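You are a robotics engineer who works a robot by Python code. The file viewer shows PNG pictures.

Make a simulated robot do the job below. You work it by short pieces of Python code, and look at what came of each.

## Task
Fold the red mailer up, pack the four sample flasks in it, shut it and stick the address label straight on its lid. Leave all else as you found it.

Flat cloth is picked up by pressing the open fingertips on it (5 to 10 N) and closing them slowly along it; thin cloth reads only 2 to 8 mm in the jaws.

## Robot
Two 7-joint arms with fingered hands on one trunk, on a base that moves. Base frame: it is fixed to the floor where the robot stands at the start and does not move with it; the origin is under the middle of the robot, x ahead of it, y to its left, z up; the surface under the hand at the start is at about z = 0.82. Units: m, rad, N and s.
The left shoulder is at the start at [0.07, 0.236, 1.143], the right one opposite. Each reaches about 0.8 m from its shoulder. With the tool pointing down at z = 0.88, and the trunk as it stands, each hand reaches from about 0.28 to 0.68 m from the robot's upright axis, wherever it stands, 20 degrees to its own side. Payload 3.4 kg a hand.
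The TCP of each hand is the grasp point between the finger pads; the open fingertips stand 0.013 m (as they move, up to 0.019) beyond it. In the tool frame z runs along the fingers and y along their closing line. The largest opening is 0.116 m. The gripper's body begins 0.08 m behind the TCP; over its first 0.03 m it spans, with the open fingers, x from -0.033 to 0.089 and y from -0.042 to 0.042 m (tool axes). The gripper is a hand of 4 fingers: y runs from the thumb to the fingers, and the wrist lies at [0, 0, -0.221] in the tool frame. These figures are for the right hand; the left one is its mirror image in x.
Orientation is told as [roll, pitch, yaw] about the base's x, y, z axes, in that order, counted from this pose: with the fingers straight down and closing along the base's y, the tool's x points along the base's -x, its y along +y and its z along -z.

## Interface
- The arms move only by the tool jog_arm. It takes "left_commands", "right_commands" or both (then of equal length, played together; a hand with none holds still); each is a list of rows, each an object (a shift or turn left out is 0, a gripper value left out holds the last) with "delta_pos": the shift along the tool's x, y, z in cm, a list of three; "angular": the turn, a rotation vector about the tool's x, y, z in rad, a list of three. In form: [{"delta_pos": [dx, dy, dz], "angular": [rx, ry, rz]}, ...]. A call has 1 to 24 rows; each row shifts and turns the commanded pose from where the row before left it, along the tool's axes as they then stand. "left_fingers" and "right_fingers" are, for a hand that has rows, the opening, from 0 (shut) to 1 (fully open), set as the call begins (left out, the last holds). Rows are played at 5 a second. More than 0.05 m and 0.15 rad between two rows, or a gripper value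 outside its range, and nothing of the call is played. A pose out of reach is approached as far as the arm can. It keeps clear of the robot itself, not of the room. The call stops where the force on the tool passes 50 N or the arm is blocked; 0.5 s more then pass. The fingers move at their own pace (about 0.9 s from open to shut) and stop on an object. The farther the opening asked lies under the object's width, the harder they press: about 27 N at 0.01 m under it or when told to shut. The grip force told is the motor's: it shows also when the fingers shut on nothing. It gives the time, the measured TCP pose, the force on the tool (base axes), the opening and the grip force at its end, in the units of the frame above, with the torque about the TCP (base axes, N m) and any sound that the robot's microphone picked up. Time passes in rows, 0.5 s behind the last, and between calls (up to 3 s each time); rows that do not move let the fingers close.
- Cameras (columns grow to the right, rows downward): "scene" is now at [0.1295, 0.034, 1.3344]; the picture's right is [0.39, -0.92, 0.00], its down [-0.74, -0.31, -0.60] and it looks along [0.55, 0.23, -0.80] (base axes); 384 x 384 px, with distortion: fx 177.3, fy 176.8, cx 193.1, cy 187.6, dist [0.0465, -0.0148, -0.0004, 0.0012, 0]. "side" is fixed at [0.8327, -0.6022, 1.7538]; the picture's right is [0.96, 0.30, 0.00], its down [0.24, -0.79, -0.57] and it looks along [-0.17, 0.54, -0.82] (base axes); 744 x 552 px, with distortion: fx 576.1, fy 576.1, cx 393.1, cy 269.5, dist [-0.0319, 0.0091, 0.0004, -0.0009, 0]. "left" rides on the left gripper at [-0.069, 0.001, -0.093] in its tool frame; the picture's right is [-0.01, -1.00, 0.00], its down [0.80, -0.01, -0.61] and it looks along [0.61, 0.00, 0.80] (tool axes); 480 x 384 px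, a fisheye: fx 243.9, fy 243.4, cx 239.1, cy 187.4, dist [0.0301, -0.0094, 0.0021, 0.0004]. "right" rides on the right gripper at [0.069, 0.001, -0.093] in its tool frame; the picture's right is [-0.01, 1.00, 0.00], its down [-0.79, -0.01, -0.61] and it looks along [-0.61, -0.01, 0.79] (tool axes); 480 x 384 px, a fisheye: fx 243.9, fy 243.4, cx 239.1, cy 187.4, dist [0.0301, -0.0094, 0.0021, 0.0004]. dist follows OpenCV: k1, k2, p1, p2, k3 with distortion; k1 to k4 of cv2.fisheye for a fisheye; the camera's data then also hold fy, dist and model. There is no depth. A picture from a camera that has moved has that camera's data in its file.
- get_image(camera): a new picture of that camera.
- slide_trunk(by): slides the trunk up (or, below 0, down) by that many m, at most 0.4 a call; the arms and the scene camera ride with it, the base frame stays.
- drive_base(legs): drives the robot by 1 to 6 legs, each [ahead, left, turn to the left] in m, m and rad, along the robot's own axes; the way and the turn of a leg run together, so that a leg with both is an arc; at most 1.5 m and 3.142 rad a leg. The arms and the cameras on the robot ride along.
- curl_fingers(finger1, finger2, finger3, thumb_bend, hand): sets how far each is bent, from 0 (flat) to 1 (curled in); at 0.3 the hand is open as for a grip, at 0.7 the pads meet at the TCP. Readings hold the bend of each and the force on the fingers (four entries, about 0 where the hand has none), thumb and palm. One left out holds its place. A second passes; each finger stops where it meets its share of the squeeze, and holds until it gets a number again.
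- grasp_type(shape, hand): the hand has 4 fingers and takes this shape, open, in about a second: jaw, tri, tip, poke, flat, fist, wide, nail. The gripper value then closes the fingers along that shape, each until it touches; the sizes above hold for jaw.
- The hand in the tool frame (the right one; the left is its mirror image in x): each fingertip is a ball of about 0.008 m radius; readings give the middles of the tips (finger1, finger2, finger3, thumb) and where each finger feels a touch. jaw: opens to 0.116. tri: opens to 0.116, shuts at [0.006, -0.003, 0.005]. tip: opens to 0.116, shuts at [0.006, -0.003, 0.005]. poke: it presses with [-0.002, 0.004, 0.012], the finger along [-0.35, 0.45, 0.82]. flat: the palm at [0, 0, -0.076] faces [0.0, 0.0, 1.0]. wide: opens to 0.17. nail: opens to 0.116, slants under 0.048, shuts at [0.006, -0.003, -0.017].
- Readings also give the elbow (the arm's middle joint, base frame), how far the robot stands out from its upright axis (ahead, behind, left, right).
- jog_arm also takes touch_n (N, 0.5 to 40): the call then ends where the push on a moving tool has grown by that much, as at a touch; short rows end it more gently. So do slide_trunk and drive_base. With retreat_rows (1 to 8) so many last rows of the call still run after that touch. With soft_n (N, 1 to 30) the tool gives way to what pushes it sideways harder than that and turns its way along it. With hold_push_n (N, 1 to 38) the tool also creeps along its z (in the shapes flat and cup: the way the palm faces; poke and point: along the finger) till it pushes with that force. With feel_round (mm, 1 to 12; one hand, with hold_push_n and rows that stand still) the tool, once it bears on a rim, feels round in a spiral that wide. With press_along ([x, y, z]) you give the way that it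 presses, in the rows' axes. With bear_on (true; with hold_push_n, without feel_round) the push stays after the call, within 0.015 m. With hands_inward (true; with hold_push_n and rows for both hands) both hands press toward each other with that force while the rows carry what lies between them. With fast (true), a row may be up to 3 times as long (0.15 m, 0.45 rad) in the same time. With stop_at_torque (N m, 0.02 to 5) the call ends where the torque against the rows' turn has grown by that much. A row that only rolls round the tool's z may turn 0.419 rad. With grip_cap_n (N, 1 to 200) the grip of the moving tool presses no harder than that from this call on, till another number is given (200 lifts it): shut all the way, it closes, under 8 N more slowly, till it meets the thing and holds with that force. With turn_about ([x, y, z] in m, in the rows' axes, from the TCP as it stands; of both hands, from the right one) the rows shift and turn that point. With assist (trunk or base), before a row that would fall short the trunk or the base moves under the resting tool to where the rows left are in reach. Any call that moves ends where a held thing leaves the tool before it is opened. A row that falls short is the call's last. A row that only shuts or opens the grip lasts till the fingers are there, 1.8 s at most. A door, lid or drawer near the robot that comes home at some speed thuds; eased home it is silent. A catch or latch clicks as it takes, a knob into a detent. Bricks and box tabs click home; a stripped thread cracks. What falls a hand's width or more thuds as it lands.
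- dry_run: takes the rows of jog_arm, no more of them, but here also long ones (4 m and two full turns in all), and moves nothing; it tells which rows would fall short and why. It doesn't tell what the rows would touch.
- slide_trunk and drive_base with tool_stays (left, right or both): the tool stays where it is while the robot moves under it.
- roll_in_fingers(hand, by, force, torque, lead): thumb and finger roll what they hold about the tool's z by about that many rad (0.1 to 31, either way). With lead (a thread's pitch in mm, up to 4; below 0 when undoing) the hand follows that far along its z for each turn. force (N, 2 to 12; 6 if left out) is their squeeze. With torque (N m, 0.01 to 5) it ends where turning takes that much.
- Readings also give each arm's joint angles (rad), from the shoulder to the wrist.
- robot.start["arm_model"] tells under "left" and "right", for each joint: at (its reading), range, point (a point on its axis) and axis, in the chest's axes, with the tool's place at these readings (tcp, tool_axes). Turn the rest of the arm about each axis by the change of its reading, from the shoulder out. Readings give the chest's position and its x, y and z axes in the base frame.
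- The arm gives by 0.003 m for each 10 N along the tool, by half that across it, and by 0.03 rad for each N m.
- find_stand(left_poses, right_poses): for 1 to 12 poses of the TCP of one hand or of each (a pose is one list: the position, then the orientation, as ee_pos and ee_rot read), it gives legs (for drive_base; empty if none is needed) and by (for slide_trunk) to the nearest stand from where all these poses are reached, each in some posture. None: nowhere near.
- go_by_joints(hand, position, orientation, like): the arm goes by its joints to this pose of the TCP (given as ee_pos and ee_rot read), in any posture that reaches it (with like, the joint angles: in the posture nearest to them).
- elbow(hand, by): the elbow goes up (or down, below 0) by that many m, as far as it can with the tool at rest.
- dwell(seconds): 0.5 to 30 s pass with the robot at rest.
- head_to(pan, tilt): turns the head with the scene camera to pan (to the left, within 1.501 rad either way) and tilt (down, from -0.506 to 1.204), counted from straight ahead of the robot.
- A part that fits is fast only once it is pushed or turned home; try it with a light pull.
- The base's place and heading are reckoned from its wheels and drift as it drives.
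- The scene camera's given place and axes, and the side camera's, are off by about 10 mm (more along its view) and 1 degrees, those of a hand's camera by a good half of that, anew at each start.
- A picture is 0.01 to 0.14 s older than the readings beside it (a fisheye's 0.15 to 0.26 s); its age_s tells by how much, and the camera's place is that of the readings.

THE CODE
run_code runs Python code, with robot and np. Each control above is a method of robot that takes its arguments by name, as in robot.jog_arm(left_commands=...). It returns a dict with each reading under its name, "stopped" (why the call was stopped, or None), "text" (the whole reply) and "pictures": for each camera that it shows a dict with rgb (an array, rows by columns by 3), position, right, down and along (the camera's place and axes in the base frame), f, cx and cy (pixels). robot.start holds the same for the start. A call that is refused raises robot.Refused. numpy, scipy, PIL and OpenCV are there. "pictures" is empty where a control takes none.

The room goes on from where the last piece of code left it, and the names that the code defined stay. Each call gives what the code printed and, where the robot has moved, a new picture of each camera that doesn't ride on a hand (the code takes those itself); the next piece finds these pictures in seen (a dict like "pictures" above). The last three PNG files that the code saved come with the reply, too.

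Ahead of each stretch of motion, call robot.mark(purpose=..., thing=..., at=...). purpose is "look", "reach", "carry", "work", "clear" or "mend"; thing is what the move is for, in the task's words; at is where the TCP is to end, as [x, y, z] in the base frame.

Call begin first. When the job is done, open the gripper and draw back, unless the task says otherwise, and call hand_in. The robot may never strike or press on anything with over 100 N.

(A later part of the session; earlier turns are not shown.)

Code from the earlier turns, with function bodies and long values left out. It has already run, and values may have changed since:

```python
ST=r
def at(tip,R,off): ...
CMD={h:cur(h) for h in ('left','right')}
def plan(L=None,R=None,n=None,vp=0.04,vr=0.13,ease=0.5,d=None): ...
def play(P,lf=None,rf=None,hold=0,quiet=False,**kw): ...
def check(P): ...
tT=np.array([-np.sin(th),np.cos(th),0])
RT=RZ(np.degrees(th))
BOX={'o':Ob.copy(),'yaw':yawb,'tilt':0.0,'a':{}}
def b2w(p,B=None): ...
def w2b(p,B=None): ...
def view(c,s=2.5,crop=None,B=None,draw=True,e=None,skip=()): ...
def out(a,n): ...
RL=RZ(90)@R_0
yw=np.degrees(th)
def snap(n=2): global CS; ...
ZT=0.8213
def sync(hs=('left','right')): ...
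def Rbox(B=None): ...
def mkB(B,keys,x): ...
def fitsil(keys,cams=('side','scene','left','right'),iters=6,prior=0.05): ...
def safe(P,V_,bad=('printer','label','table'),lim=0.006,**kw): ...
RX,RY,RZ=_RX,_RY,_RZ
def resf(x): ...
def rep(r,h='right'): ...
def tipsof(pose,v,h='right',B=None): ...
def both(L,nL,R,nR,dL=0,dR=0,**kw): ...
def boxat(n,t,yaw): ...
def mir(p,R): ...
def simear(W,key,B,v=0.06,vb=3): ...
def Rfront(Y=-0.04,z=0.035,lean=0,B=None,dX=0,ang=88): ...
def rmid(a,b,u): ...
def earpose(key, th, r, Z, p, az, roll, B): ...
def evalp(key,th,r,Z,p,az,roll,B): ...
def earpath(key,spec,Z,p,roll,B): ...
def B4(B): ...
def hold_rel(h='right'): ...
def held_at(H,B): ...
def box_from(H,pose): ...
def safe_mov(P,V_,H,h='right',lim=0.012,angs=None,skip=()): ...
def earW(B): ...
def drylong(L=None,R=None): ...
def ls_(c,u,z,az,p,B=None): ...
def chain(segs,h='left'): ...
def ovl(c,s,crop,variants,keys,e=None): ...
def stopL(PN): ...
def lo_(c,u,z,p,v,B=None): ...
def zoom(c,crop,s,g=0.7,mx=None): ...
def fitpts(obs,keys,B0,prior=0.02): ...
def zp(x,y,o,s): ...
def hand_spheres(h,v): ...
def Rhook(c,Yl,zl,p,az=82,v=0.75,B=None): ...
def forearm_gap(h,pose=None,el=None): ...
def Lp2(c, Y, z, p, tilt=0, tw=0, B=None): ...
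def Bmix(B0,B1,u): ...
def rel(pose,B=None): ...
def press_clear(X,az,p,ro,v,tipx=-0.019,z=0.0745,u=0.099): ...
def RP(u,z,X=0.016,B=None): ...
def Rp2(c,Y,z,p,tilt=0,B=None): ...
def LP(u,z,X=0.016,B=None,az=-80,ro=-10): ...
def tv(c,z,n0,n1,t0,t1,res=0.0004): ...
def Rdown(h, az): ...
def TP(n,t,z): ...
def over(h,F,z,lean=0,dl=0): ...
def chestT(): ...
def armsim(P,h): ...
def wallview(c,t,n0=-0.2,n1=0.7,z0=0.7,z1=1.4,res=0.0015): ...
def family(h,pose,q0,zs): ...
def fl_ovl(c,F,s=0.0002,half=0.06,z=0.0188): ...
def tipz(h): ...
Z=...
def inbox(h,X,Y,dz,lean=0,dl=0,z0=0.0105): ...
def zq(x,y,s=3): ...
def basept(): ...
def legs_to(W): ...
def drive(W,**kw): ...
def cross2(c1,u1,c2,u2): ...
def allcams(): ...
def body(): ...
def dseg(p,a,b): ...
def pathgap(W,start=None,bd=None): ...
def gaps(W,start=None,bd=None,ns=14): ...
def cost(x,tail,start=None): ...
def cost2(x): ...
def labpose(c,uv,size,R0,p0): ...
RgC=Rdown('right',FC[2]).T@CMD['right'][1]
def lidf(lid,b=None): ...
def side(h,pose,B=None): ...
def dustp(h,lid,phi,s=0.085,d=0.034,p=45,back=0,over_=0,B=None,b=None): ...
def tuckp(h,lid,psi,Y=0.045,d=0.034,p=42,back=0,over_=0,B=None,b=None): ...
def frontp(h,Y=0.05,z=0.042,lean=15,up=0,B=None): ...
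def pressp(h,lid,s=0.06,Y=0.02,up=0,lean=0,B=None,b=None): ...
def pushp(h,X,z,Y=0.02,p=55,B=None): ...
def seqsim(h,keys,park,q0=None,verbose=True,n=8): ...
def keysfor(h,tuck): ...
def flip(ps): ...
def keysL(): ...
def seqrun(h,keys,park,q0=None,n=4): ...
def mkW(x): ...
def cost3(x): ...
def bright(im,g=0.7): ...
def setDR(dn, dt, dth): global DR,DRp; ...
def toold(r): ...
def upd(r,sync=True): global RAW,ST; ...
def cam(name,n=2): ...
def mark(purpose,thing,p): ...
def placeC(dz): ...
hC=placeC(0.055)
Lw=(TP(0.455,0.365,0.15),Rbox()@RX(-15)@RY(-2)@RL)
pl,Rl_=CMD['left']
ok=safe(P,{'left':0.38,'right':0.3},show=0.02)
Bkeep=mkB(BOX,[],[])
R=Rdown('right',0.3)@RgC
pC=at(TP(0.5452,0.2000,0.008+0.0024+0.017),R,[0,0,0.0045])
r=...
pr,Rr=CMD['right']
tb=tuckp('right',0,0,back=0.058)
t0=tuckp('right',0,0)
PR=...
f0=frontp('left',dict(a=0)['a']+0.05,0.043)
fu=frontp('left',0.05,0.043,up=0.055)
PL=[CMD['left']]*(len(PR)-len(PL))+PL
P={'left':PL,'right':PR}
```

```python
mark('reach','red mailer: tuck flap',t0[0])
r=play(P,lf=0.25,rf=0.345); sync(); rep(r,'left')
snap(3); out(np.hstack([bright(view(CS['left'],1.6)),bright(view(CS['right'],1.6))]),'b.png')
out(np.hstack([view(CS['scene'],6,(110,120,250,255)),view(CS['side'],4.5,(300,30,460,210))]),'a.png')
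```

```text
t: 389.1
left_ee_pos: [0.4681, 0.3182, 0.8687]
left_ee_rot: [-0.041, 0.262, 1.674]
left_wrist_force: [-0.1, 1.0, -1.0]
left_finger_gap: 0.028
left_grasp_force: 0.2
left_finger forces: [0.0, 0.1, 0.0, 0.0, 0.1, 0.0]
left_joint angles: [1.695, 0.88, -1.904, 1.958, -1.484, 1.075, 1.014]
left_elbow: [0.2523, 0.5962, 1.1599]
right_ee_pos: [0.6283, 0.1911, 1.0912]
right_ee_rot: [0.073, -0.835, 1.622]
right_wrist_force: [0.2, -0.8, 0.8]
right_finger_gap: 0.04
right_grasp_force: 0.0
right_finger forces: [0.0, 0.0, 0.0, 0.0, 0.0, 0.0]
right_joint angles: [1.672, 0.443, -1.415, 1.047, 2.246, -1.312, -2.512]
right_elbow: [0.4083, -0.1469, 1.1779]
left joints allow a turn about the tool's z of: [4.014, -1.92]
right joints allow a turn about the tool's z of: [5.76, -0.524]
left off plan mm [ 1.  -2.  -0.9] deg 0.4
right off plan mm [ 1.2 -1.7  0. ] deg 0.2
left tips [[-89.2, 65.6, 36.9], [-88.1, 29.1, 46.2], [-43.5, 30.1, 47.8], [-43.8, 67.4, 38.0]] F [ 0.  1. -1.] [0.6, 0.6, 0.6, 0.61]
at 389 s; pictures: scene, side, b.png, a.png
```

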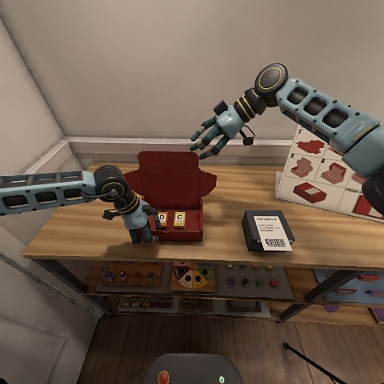

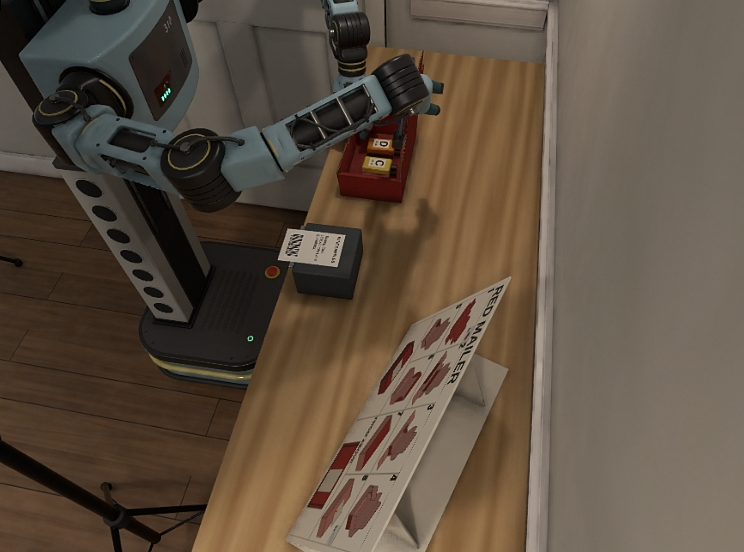

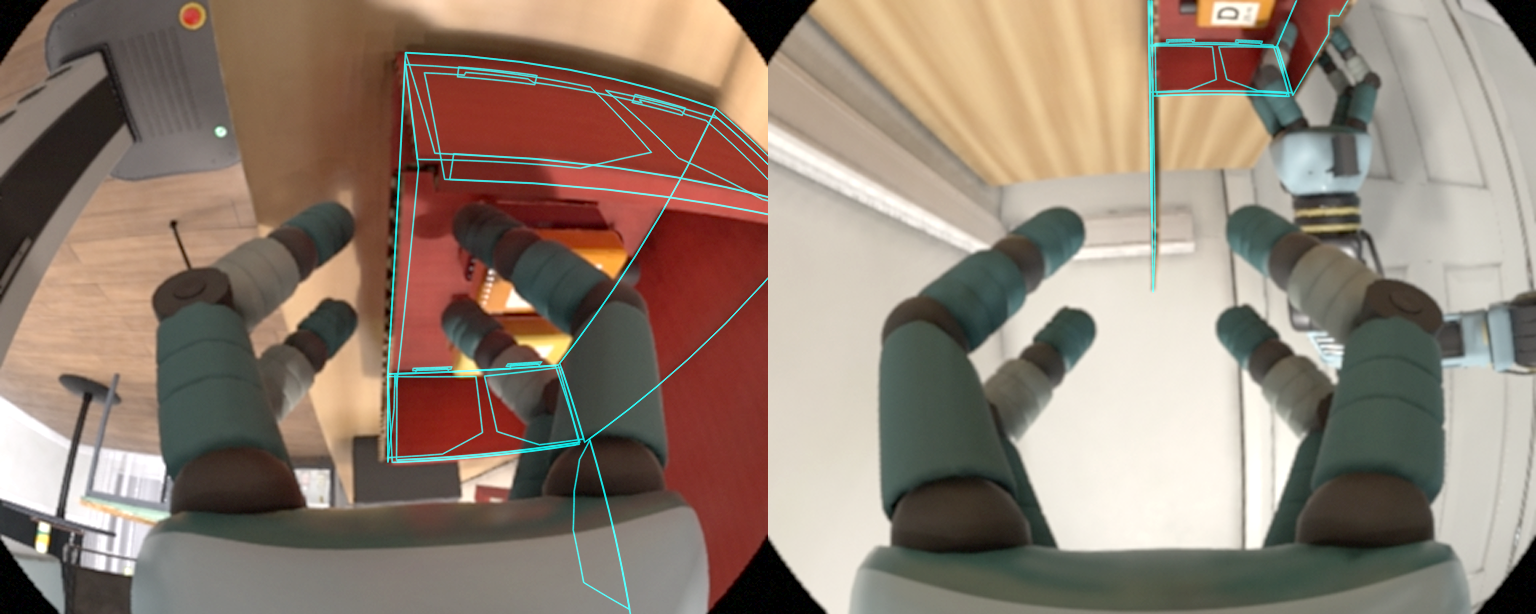

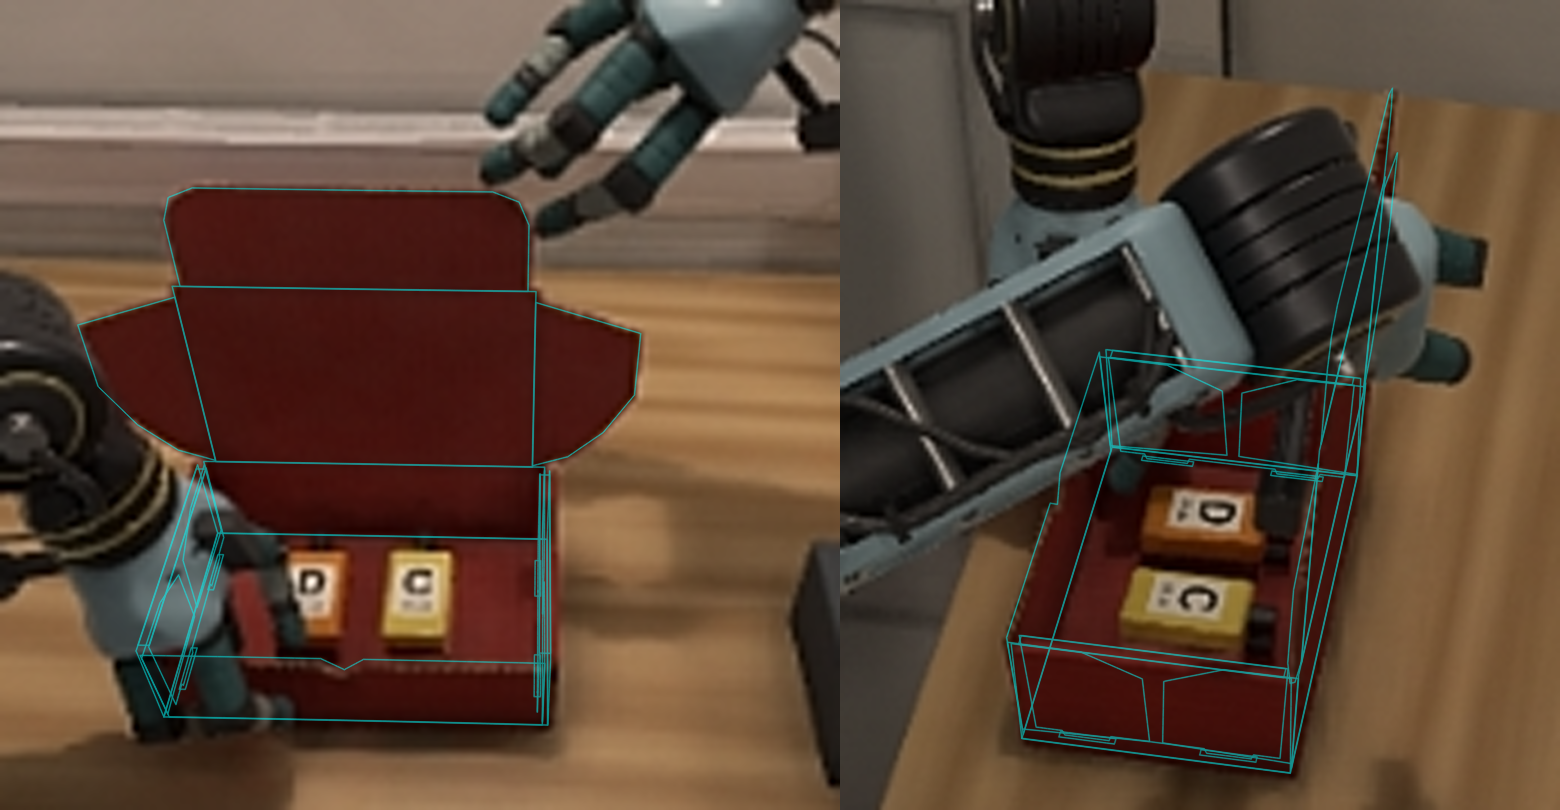

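```python
YT=0.025
t0=tuckp('right',0,0,YT)
def tfold(psi): return tuckp('right',0,psi,YT,over_=min(10,psi*0.5))
sv=dict(CMD); Pd=plan(R=[t0],n=5); CMD['right']=t0
Pf=plan(R=[tfold(a) for a in np.linspace(0,92,9)[1:]],n=15); CMD.update(sv)
Pall={'right':Pd['right']+Pf['right']}
for ps,x in list(zip(Pall['right'],armsim(Pall,'right')))[4::2]+[(Pall['right'][-1],armsim(Pall,'right')[-1])]: print(x[0],x[1],forearm_gap('right',ps,RT@x[2]))
check(Pall)
def angs_t(P):
    o=[]
    for p,R in P:
        q=w2b(p+R[:,2]*0.005); Hg,es,en=lidf(0); v=q-Hg-0.128*es; o.append({'tuck':max(0,np.degrees(np.arctan2(v@en,v@es)))})
    return o
safe(Pf,{'left':0.0,'right':0.02},angs=angs_t(Pf['right']),show=0.02,skip=('tuck',))
safe(Pd,{'left':0.0,'right':0.345},show=0.015)
```

```text
[ 1.62  0.3  -1.45  1.    2.21 -1.19 -2.49] 0.0 (np.float64(0.207), array([0.632, 0.041, 1.2  ]), array([ 0.388, -0.138,  1.16 ]))
[ 1.63  0.4  -1.48  1.22  2.11 -1.03 -2.47] 0.0 (np.float64(0.2097), array([0.604, 0.041, 1.199]), array([ 0.382, -0.165,  1.161]))
[ 1.64  0.51 -1.53  1.46  1.94 -0.81 -2.44] 0.0 (np.float64(0.2142), array([0.565, 0.041, 1.191]), array([ 0.372, -0.194,  1.164]))
[ 1.69  0.61 -1.64  1.7   1.63 -0.56 -2.3 ] 0.0 (np.float64(0.2136), array([0.521, 0.041, 1.169]), array([ 0.36 , -0.219,  1.17 ]))
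[ 1.66  0.68 -1.71  1.89  0.95 -0.42 -1.89] 0.0 (np.float64(0.1814), array([0.481, 0.04 , 1.132]), array([ 0.351, -0.235,  1.16 ]))
[ 1.37  0.72 -1.54  1.98  0.32 -0.46 -1.73] 0.0 (np.float64(0.1337), array([0.453, 0.04 , 1.086]), array([ 0.342, -0.244,  1.1  ]))
[ 1.09  0.7  -1.39  1.99 -0.16 -0.44 -1.7 ] 0.0 (np.float64(0.0863), array([0.441, 0.04 , 1.041]), array([ 0.324, -0.242,  1.044]))
[ 0.85  0.66 -1.23  1.94 -0.55 -0.34 -1.68] 0.0 (np.float64(0.0481), array([0.439, 0.04 , 1.004]), array([ 0.302, -0.232,  0.998]))
[ 0.75  0.62 -1.15  1.91 -0.7  -0.29 -1.66] 0.0 (np.float64(0.0341), array([0.441, 0.04 , 0.991]), array([ 0.291, -0.226,  0.979]))
20 rows: every row is in reach
{'r lid:f+cmid': (0.0124, 14), 'r lid:f+ctip': (0.0098, 14), 'r lid:f-cmid': (0.0199, 0), 'r lid:f-ctip': (0.013, 0), 'hands': (0.0779, 10, 'lug', 'f+omid')}
{'hands': (0.1022, 4, 'wrist', 'f+omid')}
at 389 s; pictures: scene, side
```

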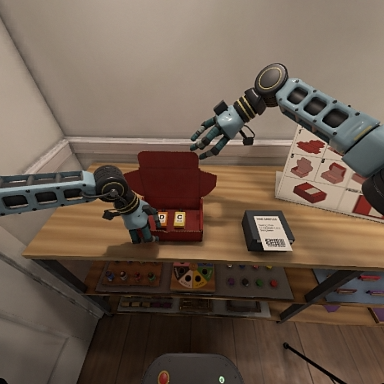

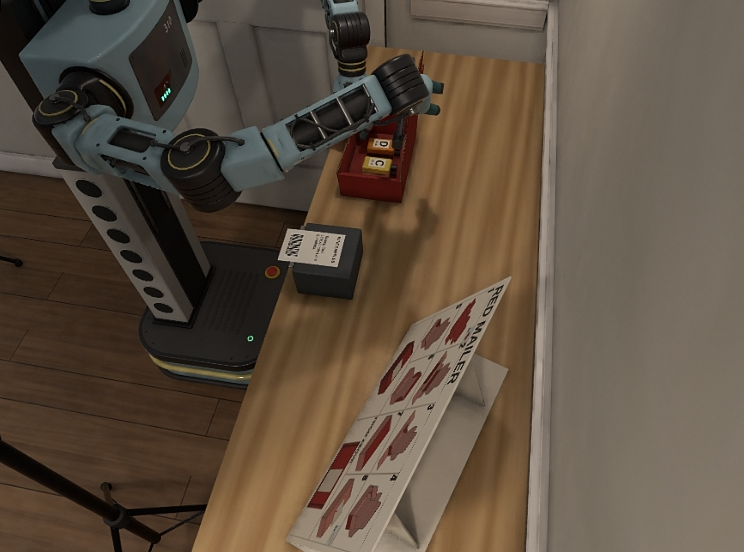

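```python
pl,Rl_=CMD['left']; Lh=(pl+Rbox()@np.array([-0.0035,0,0]),Rl_)
P=plan(L=[Lh],R=[t0],n=5)
r=play(P,quiet=True); print(r['stopped']); rep(ST,'right'); rep(ST,'left')
r=upd(robot.jog_arm(left_commands=Z,right_commands=Z,left_fingers=0.0,right_fingers=0.0,grip_cap_n=200),False); print(r['stopped'],r['left_finger forces'],r['right_finger forces']); rep(ST,'right'); rep(ST,'left')
if min(r['right_finger forces'][:3])>8 and min(r['left_finger forces'][:3])>8 and np.linalg.norm(r['left_mean force'])<8:
    mark('work','red mailer: tuck flap',tfold(92)[0])
    Pf=plan(R=[tfold(a) for a in np.linspace(0,50,6)[1:]],n=9)
    r=play(Pf,hold=2); rep(ST,'right'); rep(ST,'left'); print(r['right_moment'])
snap(2); out(np.hstack([bright(view(CS['left'],1.6)),bright(ovl(CS['right'],1.6,(0,0,480,384),[{'tuck':50}],['lid','tuck','b']))]),'b.png')
out(np.hstack([ovl(CS['scene'],6,(110,120,250,255),[{'tuck':50}],['lid','tuck','b','f']),ovl(CS['side'],4.5,(300,30,460,210),[{'tuck':50}],['lid','tuck','b','f'])]),'a.png')
```

```text
None
right tips [[47.8, -38.1, 216.8], [47.8, -11.7, 245.9], [103.5, -10.9, 242.3], [103.6, -36.5, 214.5]] F [-0.2  0.5 -0.5] [0.57, 0.56, 0.56, 0.56]
left tips [[-93.2, 67.2, 38.5], [-92.2, 30.6, 47.8], [-47.6, 31.6, 49.4], [-47.8, 68.9, 39.7]] F [ 0.1 -0.2  0.5] [0.6, 0.6, 0.6, 0.61]
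None [25.0, 25.5, 24.4, 0.0, 26.1, 0.0] [21.6, 24.4, 22.5, 0.0, 24.2, 0.0]
right tips [[68.1, -37.5, 215.0], [70.8, -10.9, 242.1], [82.7, -11.6, 242.4], [81.7, -37.0, 213.5]] F [ 0.  -0.1  0.1] [0.7, 0.7, 0.71, 0.7]
left tips [[-76.9, 68.0, 38.4], [-78.5, 31.7, 48.7], [-65.5, 31.7, 48.7], [-64.3, 67.7, 39.2]] F [ 0.1 -0.   0.4] [0.71, 0.71, 0.71, 0.72]
t: 395.4
left_ee_pos: [0.4639, 0.3189, 0.8702]
left_ee_rot: [-0.041, 0.264, 1.673]
left_wrist_force: [1.2, -0.2, -0.3]
left_mean force: [0.43, -0.92, -0.49]
left_finger_gap: 0.0001
left_grasp_force: 27.0
left_finger forces: [24.8, 25.8, 25.9, 0.0, 25.6, 0.1]
left_touch: [[-0.0184, 0.002, 0.0032], [0.0199, 0.0025, 0.0032], [0.0186, -0.001, 0.0057], [-0.0189, -0.0003, 0.0037]]
left_joint angles: [1.707, 0.888, -1.895, 1.972, -1.473, 1.089, 1.019]
left_elbow: [0.2548, 0.5999, 1.1551]
right_ee_pos: [0.5882, 0.2526, 1.0399]
right_ee_rot: [-1.163, -0.418, 2.425]
right_wrist_force: [-1.6, 2.0, 1.6]
right_mean force: [-1.78, 0.95, 3.02]
right_finger_gap: 0.0
right_grasp_force: 26.8
right_finger forces: [28.3, 23.0, 27.1, 0.1, 24.7, 0.0]
right_touch: [[0.0195, 0.0034, 0.0035], [-0.0179, 0.0009, 0.0033], [-0.0192, -0.004, 0.0038], [0.0184, 0.0009, 0.0031]]
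right_joint angles: [1.592, 0.696, -1.648, 1.934, 0.775, -0.443, -1.833]
right_elbow: [0.3828, -0.2143, 1.1415]
right joints allow a turn about the tool's z of: [5.585, -3.316]
right off plan mm [-1.3  0.2 -0. ] deg 0.4
right tips [[54.8, -38.1, 201.3], [33.2, -12.2, 221.3], [40.6, -12.0, 230.3], [61.4, -38.9, 212.1]] F [-1.7  1.1  3. ] [0.7, 0.72, 0.7, 0.71]
left tips [[-77.1, 67.7, 38.8], [-78.6, 31.4, 49.1], [-65.6, 31.4, 49.1], [-64.4, 65.8, 39.9]] F [ 0.3 -1.  -0.5] [0.71, 0.71, 0.71, 0.72]
[0.03, 0.2, -0.07]
at 395 s; pictures: scene, side, b.png, a.png
```

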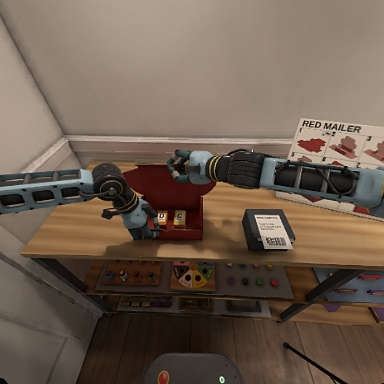

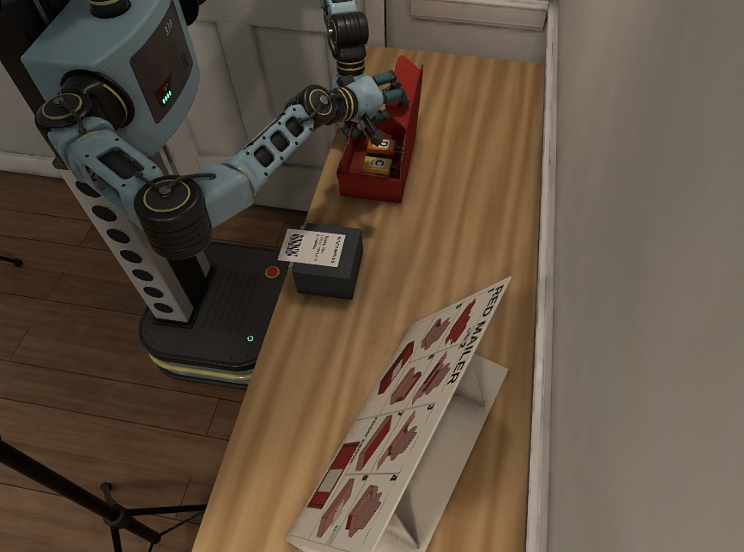

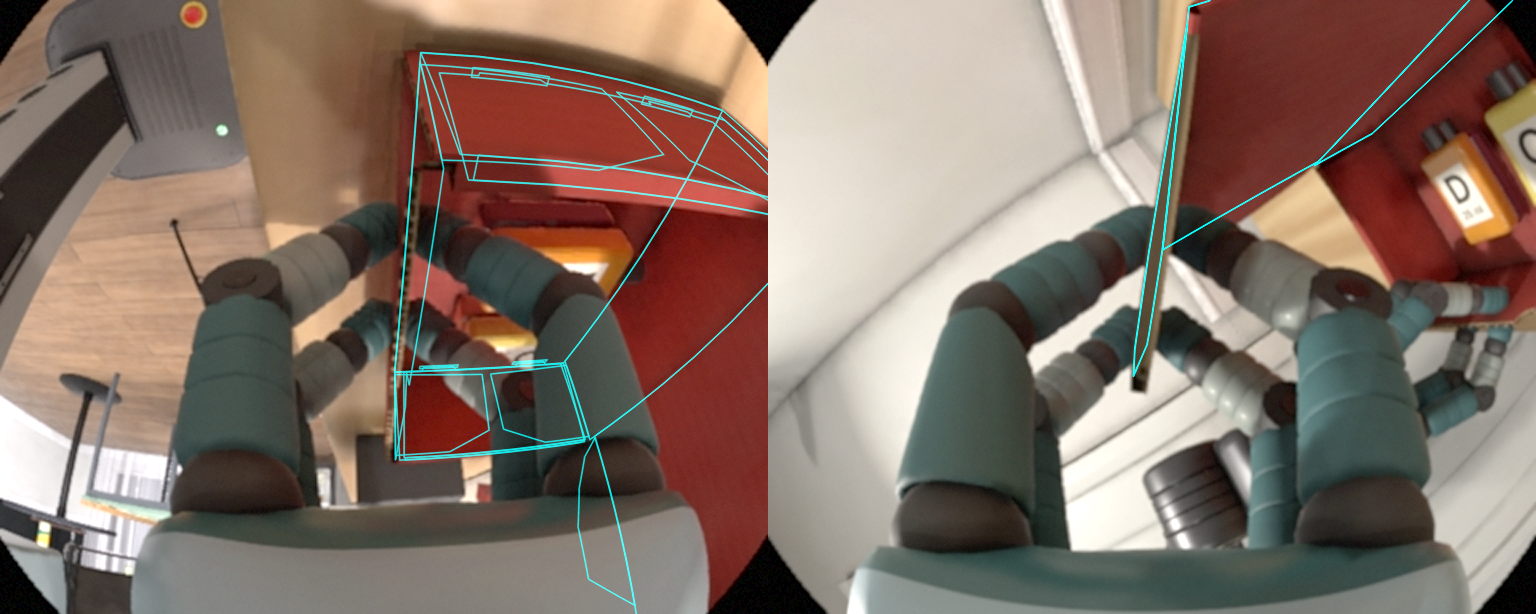

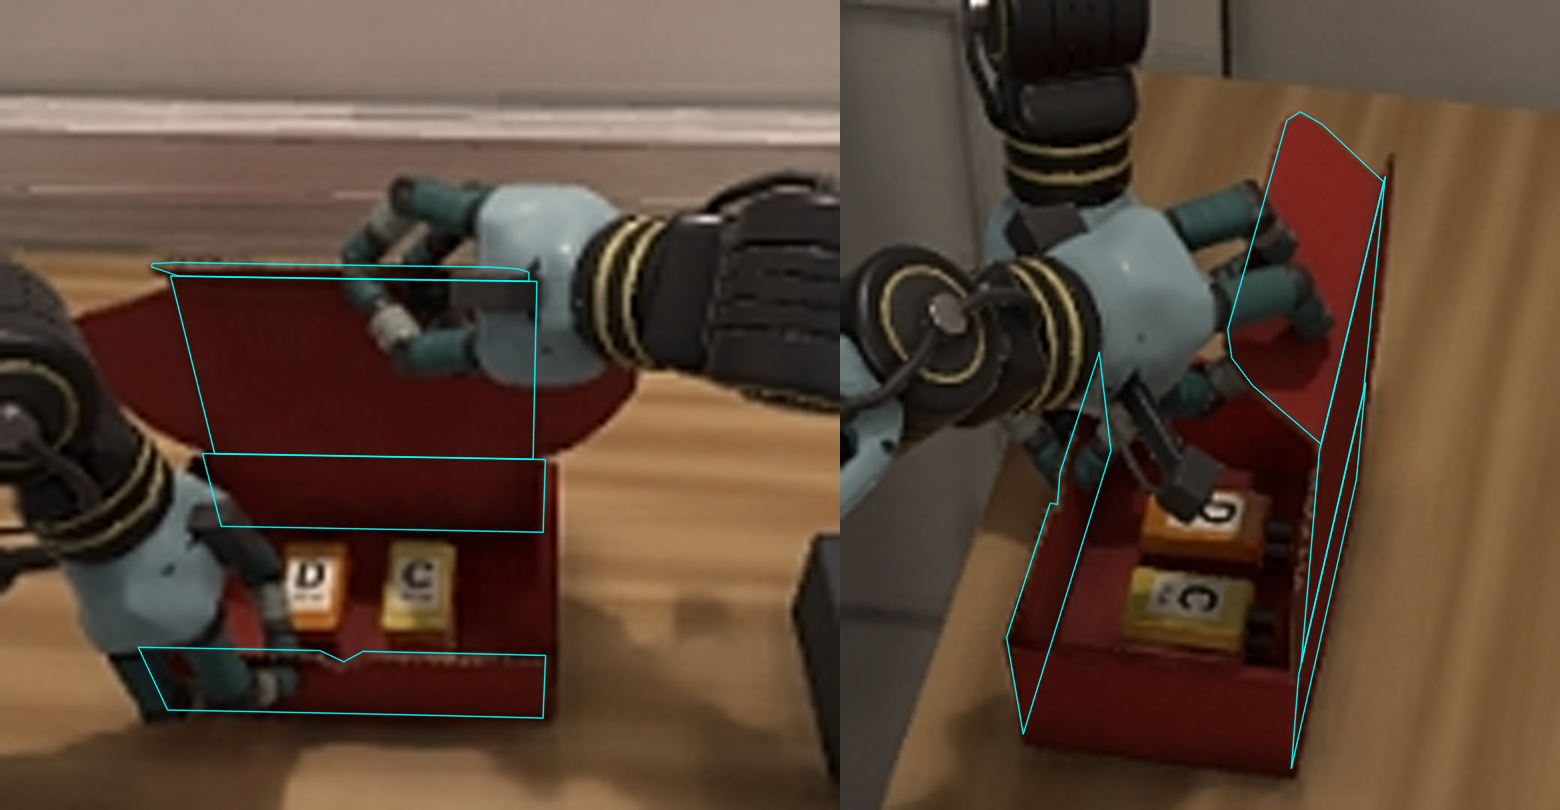

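```python
Pf=plan(R=[tuckp('right',0,a,YT,over_=8) for a in np.linspace(52,92,5)[1:]],n=7)
if check(Pf):
    r=play(Pf,hold=0); rep(ST,'right'); rep(ST,'left'); print(r['right_moment'],forearm_gap('right'))
snap(2); out(np.hstack([bright(ovl(CS['right'],1.6,(0,0,480,384),[{'tuck':92}],['lid','tuck','b'])),ovl(CS['side'],3.84,(300,30,460,190),[{'tuck':92}],['lid','tuck','b','f'])[:614]]),'b.png')
```

```text
7 rows: every row is in reach
t: 397.4
left_ee_pos: [0.4639, 0.3188, 0.8701]
left_ee_rot: [-0.041, 0.261, 1.675]
left_wrist_force: [1.6, -1.1, 0.0]
left_finger_gap: 0.0001
left_grasp_force: 27.1
left_finger forces: [24.8, 25.7, 26.5, 0.0, 25.3, 0.0]
left_touch: [[-0.0187, 0.0022, 0.0045], [0.0194, 0.0024, 0.0044], [0.018, -0.0009, 0.0052], [-0.0197, -0.0006, 0.0039]]
left_joint angles: [1.707, 0.888, -1.895, 1.97, -1.473, 1.087, 1.019]
left_elbow: [0.2548, 0.5999, 1.1551]
right_ee_pos: [0.5793, 0.2527, 1.0164]
right_ee_rot: [-1.654, 0.095, 2.51]
right_wrist_force: [-0.9, 0.3, 5.3]
right_finger_gap: 0.0
right_grasp_force: 27.1
right_finger forces: [24.4, 25.1, 26.3, 0.0, 28.3, 0.0]
right_touch: [[0.0189, 0.0043, 0.0042], [-0.0178, -0.0003, 0.0035], [-0.0188, -0.0029, 0.0043], [0.0179, 0.0015, 0.0022]]
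right_joint angles: [0.813, 0.648, -1.19, 1.943, -0.586, -0.323, -1.698]
right_elbow: [0.3351, -0.209, 0.985]
right joints allow a turn about the tool's z of: [4.538, -2.443]
right off plan mm [-0.8  1.3  1.4] deg 0.2
right tips [[54.8, -37.7, 188.9], [25.3, -11.2, 188.9], [25.1, -10.9, 200.5], [52.9, -37.7, 200.9]] F [-0.9  0.4  5.3] [0.7, 0.72, 0.7, 0.71]
left tips [[-77.1, 67.6, 38.8], [-78.6, 31.3, 48.9], [-64.6, 30.3, 49.0], [-64.4, 65.7, 39.8]] F [ 1.5 -1.3  0. ] [0.71, 0.71, 0.71, 0.72]
[-0.02, -0.06, 0.03] (np.float64(0.041), array([0.44 , 0.041, 0.998]), array([ 0.296, -0.228,  0.985]))
at 397 s; pictures: scene, side, b.png
```

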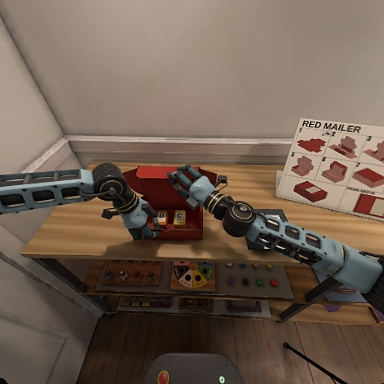

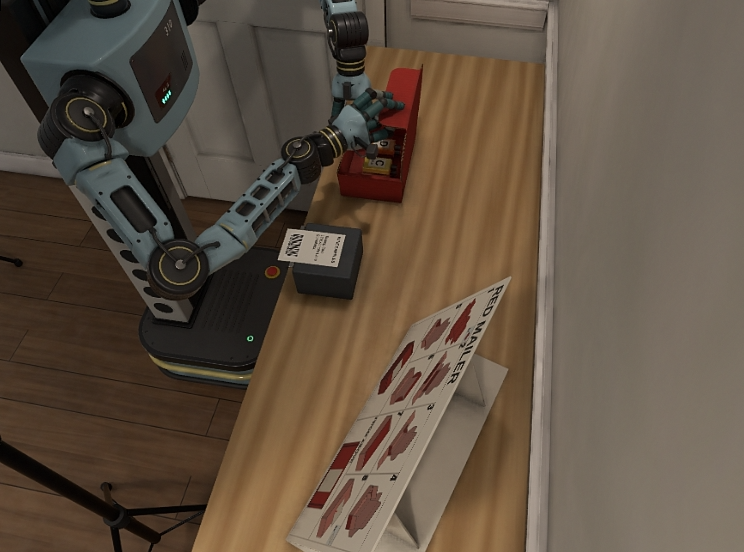

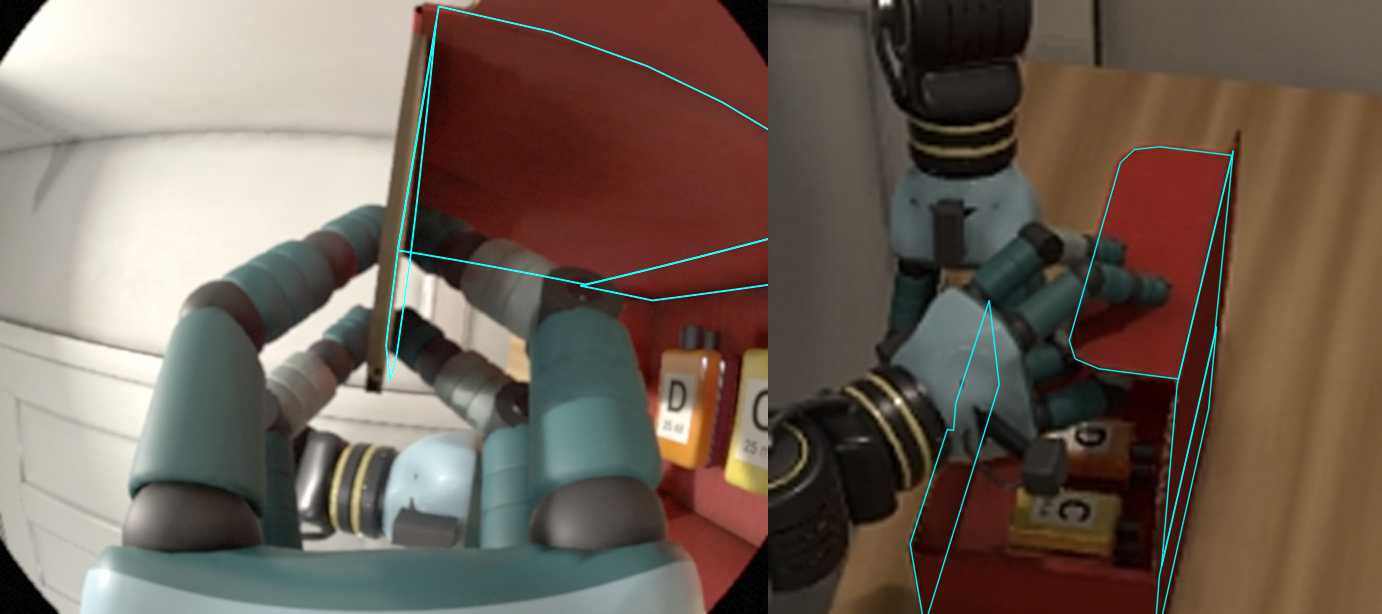

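```python
Pr0=plan(R=[tuckp('right',0,76,YT,over_=5),tuckp('right',0,60,YT,over_=0)],n=5)
sv=dict(CMD); CMD['right']=Pr0['right'][-1]
dRb=dustp('right',0,0,back=0.045); dR0=dustp('right',0,0); dLb=dustp('left',0,0,back=0.045); dL0=dustp('left',0,0)
tb=tuckp('right',0,56,YT,back=0.055)
R_=[tuckp('right',0,58,YT,back=0.025),tb,(b2w([0.01,-0.135,0.235]),rmid(tb[1],dRb[1],0.35)),(dRb[0]+Rbox()@np.array([-0.012,-0.012,0.012]),rmid(tb[1],dRb[1],0.9)),dRb]
pl,Rl_=CMD['left']
L_=[(pl-Rl_[:,2]*0.055,Rl_),(b2w([-0.045,0.115,0.145]),rmid(Rl_,dLb[1],0.35)),(b2w([0.02,0.17,0.19]),rmid(Rl_,dLb[1],0.8)),dLb]
PR=chain([([CMD['right']],dict(n=1)),(R_,dict(n=14))],'right')['right']; PL=chain([([CMD['left']],dict(n=1)),(L_,dict(n=len(PR)-1))],'left')['left']
P={'left':PL,'right':PR}; print(len(PL),len(PR))
safe(P,{'left':0.28,'right':0.3},angs=[{'tuck':55}]*len(PL),show=0.015)
for h in('left','right'):
    for x in armsim({h:(Pr0['right'] if h=='right' else [])+P[h]},h)[::4]: print(h,x)
CMD.update(sv)
check({'left':[CMD['left']]*5+PL,'right':Pr0['right']+PR})
```

```text
15 15
{'l f:f-ctip': (0.0112, 2), 'l f:f-otip': (0.0118, 1), 'l sL:f-cmid': (0.0142, 0), 'l iL:f-cmid': (0.0142, 0), 'r tuck:f-ctip': (0.0139, 1), 'r tuck:f-otip': (0.0115, 0), 'hands': (0.0785, 0, 'lug', 'f+omid')}
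left (array([ 1.7 ,  0.88, -1.9 ,  1.95, -1.47,  1.09,  1.01]), np.float64(0.0), array([0.296, 0.58 , 1.155]))
left (array([ 1.8 ,  0.98, -1.82,  1.98, -1.33,  1.21,  0.93]), np.float64(0.0), array([0.274, 0.597, 1.172]))
left (array([ 1.78,  1.1 , -1.72,  1.65, -1.  ,  1.34,  0.49]), np.float64(0.0), array([0.248, 0.616, 1.166]))
left (array([ 1.69,  0.89, -1.66,  1.1 , -0.78,  1.5 ,  0.2 ]), np.float64(0.0), array([0.295, 0.58 , 1.161]))
right (array([ 0.92,  0.67, -1.27,  1.95, -0.43, -0.37, -1.7 ]), np.float64(0.0), array([ 0.307, -0.235,  1.006]))
right (array([ 1.51,  0.71, -1.62,  1.96,  0.55, -0.45, -1.75]), np.float64(0.0), array([ 0.345, -0.241,  1.124]))
right (array([ 1.71,  0.8 , -1.73,  2.04,  0.89, -0.42, -1.84]), np.float64(0.0), array([ 0.328, -0.263,  1.164]))
right (array([ 1.94,  0.99, -1.86,  2.01,  1.87, -0.52, -2.49]), np.float64(0.0), array([ 0.285, -0.3  ,  1.194]))
right (array([ 1.83,  0.88, -1.77,  1.61,  2.3 , -0.92, -2.7 ]), np.float64(0.0), array([ 0.311, -0.278,  1.184]))
right (array([ 1.73,  0.61, -1.77,  1.15,  2.46, -1.2 , -2.74]), np.float64(0.0), array([ 0.356, -0.22 ,  1.171]))
Traceback (most recent call last):
  File "code273", line 14, in <module>
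    check({'left':[CMD['left']]*5+PL,'right':Pr0['right']+PR})
    ~~~~~^^^^^^^^^^^^^^^^^^^^^^^^^^^^^^^^^^^^^^^^^^^^^^^^^^^^^
  File "code16", line 54, in check
    t=robot.dry_run(**a)['text']; t='\n'.join(l for l in t.split('\n') if 'fingertips' not in l); print(n,'rows:',t); return t.startswith('every row')
      ~~~~~~~~~~~~~^^^^^
Refused: give rows for one hand, or as many for the one as for the other
at 397 s; pictures: none, as the robot has not moved
```

```python
ok=check({'left':[CMD['left']]*len(Pr0['right'])+PL,'right':Pr0['right']+PR})
if ok:
    mark('clear','red mailer: tuck flap',Pr0['right'][-1][0])
    r=play(Pr0,quiet=True); print(r['stopped'],r['right_wrist_force'],r['left_wrist_force'])
    if not r['stopped']:
        mark('reach','red mailer: dust flaps',dR0[0])
        r=play(P,lf=0.28,rf=0.3); sync()
snap(3); Bk=mkB(BOX,[],[]); BOX['a']['tuck']=55; fitsil(['x','y','yaw','lid','tuck'],cams=('scene','side','left','right'))
out(np.hstack([bright(view(CS['left'],1.6)),bright(view(CS['right'],1.6))]),'b.png')
out(np.hstack([view(CS['scene'],6,(110,120,250,255)),view(CS['side'],4.5,(300,30,460,210))]),'a.png')
```

```text
21 rows: every row is in reach
None [0.77, 1.42, 6.3] [1.21, -0.38, -0.3]
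t: 404.3
left_ee_pos: [0.5953, 0.4483, 1.01]
left_ee_rot: [0.061, 0.786, 1.714]
left_wrist_force: [0.3, -0.2, -0.5]
left_finger_gap: 0.0324
left_grasp_force: 0.1
left_finger forces: [0.0, 0.0, 0.1, 0.0, 0.0, 0.1]
left_joint angles: [1.655, 0.761, -1.628, 0.873, -0.738, 1.562, 0.119]
left_elbow: [0.2811, 0.5732, 1.1566]
right_ee_pos: [0.6317, 0.1217, 1.0087]
right_ee_rot: [0.071, -0.779, 1.624]
right_wrist_force: [-0.4, 1.2, 0.6]
right_finger_gap: 0.036
right_grasp_force: 0.0
right_finger forces: [0.0, 0.0, 0.0, 0.0, 0.0, 0.0]
right_joint angles: [1.696, 0.628, -1.691, 1.171, 2.398, -1.218, -2.7]
right_elbow: [0.39, -0.1977, 1.1613]
left joints allow a turn about the tool's z of: [3.142, -2.967]
right joints allow a turn about the tool's z of: [5.934, -0.349]
left off plan mm [-1.6  0.   2.5] deg 0.2
right off plan mm [0.8 2.5 1.2] deg 0.4
box n,t [0.5485 0.2333] dz 0.0005 yaw rel -0.1 tilt 0.0 roll 0.0 {'f': 87.5, 'efL': 90.0, 'efR': 90.0, 'b': 87.4, 'lid': 0.7, 'ebR': 90.0, 'tuck': 44.3, 'oR': 90.0, 'sR': 90.0, 'iR': 180.0, 'dL': 0.0, 'oL': 90.0, 'ebL': 90.0, 'sL': 90.0, 'iL': 180.0}
{'scene': 203, 'side': 153, 'left': 142, 'right': 159} rms 1.32
at 404 s; pictures: scene, side, b.png, a.png
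```

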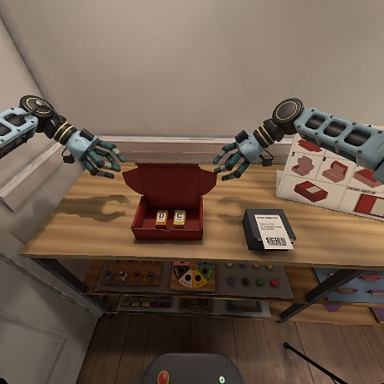

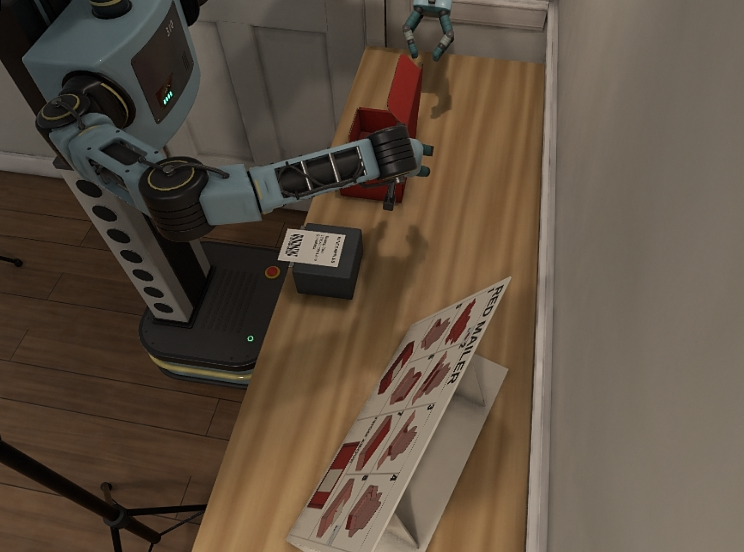

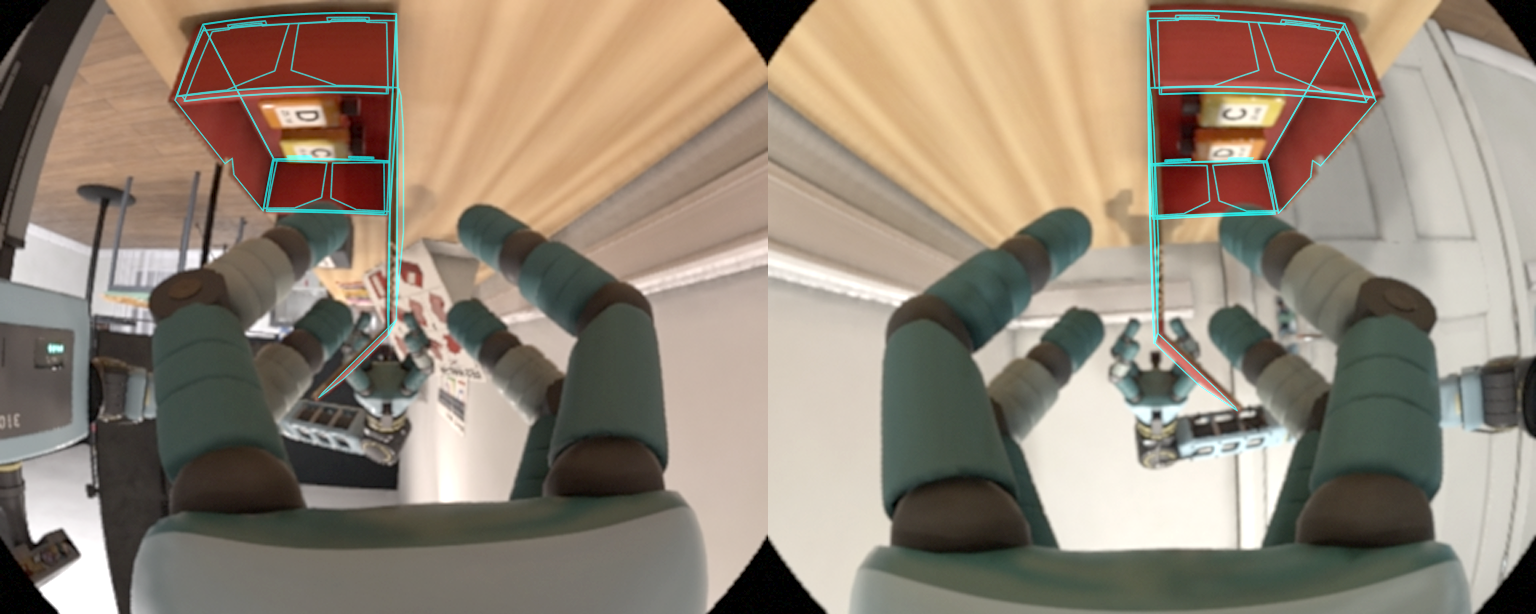

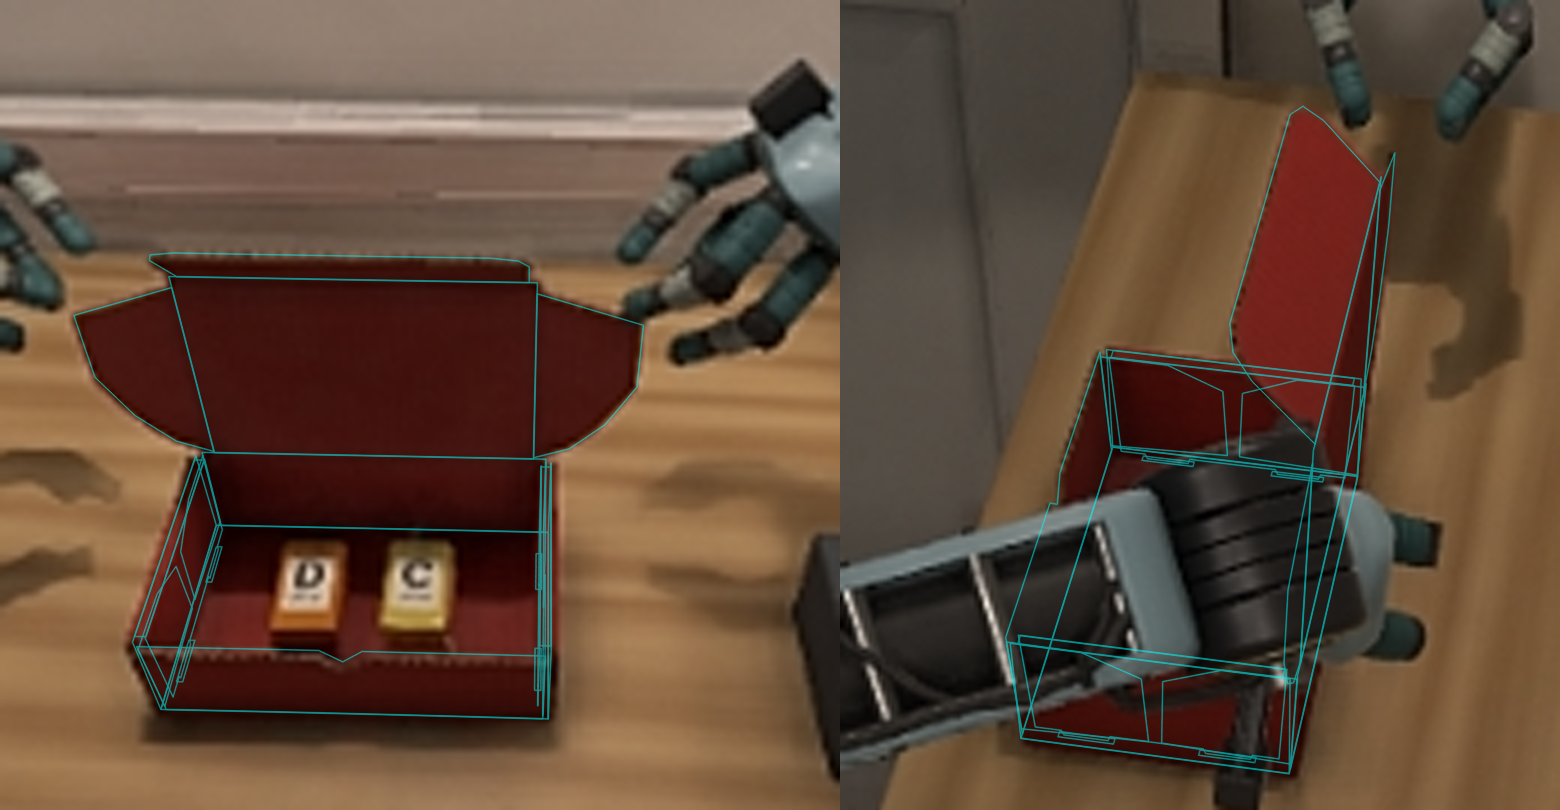

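```python
BOX['a']['lid']=0.3; LID0=0.3
dL0=dustp('left',LID0,0); dR0=dustp('right',LID0,0)
r=play(plan(L=[dL0],R=[dR0],n=4),quiet=True); print(r['stopped']); rep(ST,'left'); rep(ST,'right')
r=upd(robot.jog_arm(left_commands=Z,right_commands=Z,left_fingers=0.0,right_fingers=0.0),False); print(r['stopped'],r['left_finger forces'],r['right_finger forces']); rep(ST,'left'); rep(ST,'right')
def dfold(h,phi,lid=None,ov=6): return dustp(h,LID0 if lid is None else lid,phi,over_=min(ov,phi*0.4))
As=np.linspace(0,88,9)[1:]
Pf=plan(L=[dfold('left',a) for a in As],R=[dfold('right',a) for a in As],n=15)
check(Pf)
for h in('left','right'):
    for x in armsim(Pf,h)[2::3]: print(h,x)
safe(Pf,{'left':0.0,'right':0.0},show=0.02,skip=('dL','dR'))
```

```text
None
left tips [[49.0, 144.6, 137.4], [49.5, 118.8, 163.8], [98.8, 117.9, 162.2], [96.3, 144.6, 136.2]] F [ 0.6 -0.5  0.5] [0.59, 0.59, 0.59, 0.59]
right tips [[46.7, -145.5, 136.9], [47.0, -118.9, 163.8], [97.1, -119.7, 161.7], [97.1, -145.8, 136.1]] F [-0.6 -0.3  0.2] [0.58, 0.58, 0.58, 0.58]
None [24.7, 24.3, 23.2, 0.0, 25.4, 0.0] [25.6, 21.0, 21.3, 0.0, 25.1, 0.1]
left tips [[66.1, 145.5, 136.5], [66.6, 118.5, 163.9], [79.0, 118.4, 162.7], [77.9, 145.3, 138.2]] F [-0.1 -0.5  0.1] [0.71, 0.71, 0.71, 0.72]
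right tips [[66.6, -143.7, 138.0], [67.1, -118.2, 165.6], [79.1, -118.1, 163.4], [78.7, -144.1, 138.6]] F [0.  0.2 0.2] [0.71, 0.72, 0.71, 0.69]
15 rows: every row is in reach
left (array([ 1.63,  0.95, -1.67,  1.3 , -0.81,  1.17,  0.43]), np.float64(0.0), array([0.287, 0.59 , 1.145]))
left (array([ 1.74,  1.13, -1.79,  1.7 , -1.09,  0.84,  0.99]), np.float64(0.0), array([0.244, 0.619, 1.155]))
left (array([ 1.91,  1.18, -1.95,  2.  , -1.7 ,  0.73,  1.92]), np.float64(0.0), array([0.23 , 0.625, 1.17 ]))
left (array([ 1.93,  1.05, -1.96,  2.13, -2.11,  0.97,  2.66]), np.float64(0.0), array([0.256, 0.608, 1.183]))
left (array([ 1.89,  0.9 , -1.91,  2.13, -2.19,  1.21,  3.  ]), np.float64(0.0001), array([0.288, 0.583, 1.189]))
right (array([ 1.72,  0.7 , -1.79,  1.48,  2.23, -0.85, -2.33]), np.float64(0.0), array([ 0.346, -0.243,  1.164]))
right (array([ 1.99,  0.72, -2.09,  1.79,  1.86, -0.52, -1.55]), np.float64(0.0), array([ 0.329, -0.249,  1.215]))
right (array([ 2.22,  0.53, -2.28,  1.97,  1.21, -0.56, -0.39]), np.float64(0.0), array([ 0.329, -0.206,  1.271]))
right (array([ 2.2 ,  0.34, -2.19,  1.95,  1.15, -0.91,  0.09]), np.float64(0.0), array([ 0.344, -0.155,  1.279]))
right (array([ 2.18,  0.18, -2.15,  1.84,  1.26, -1.11,  0.28]), np.float64(0.0), array([ 0.352, -0.111,  1.279]))
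{'l lid:f+omid': (0.0149, 14), 'l lid:f+otip': (0.011, 14), 'l lid:f-otip': (0.0132, 0), 'r lid:f+omid': (0.0149, 14), 'r lid:f+otip': (0.011, 14), 'r lid:f-otip': (0.0131, 0), 'hands': (0.0481, 14, 'wrist', 'wrist')}
at 408 s; pictures: scene, side
```

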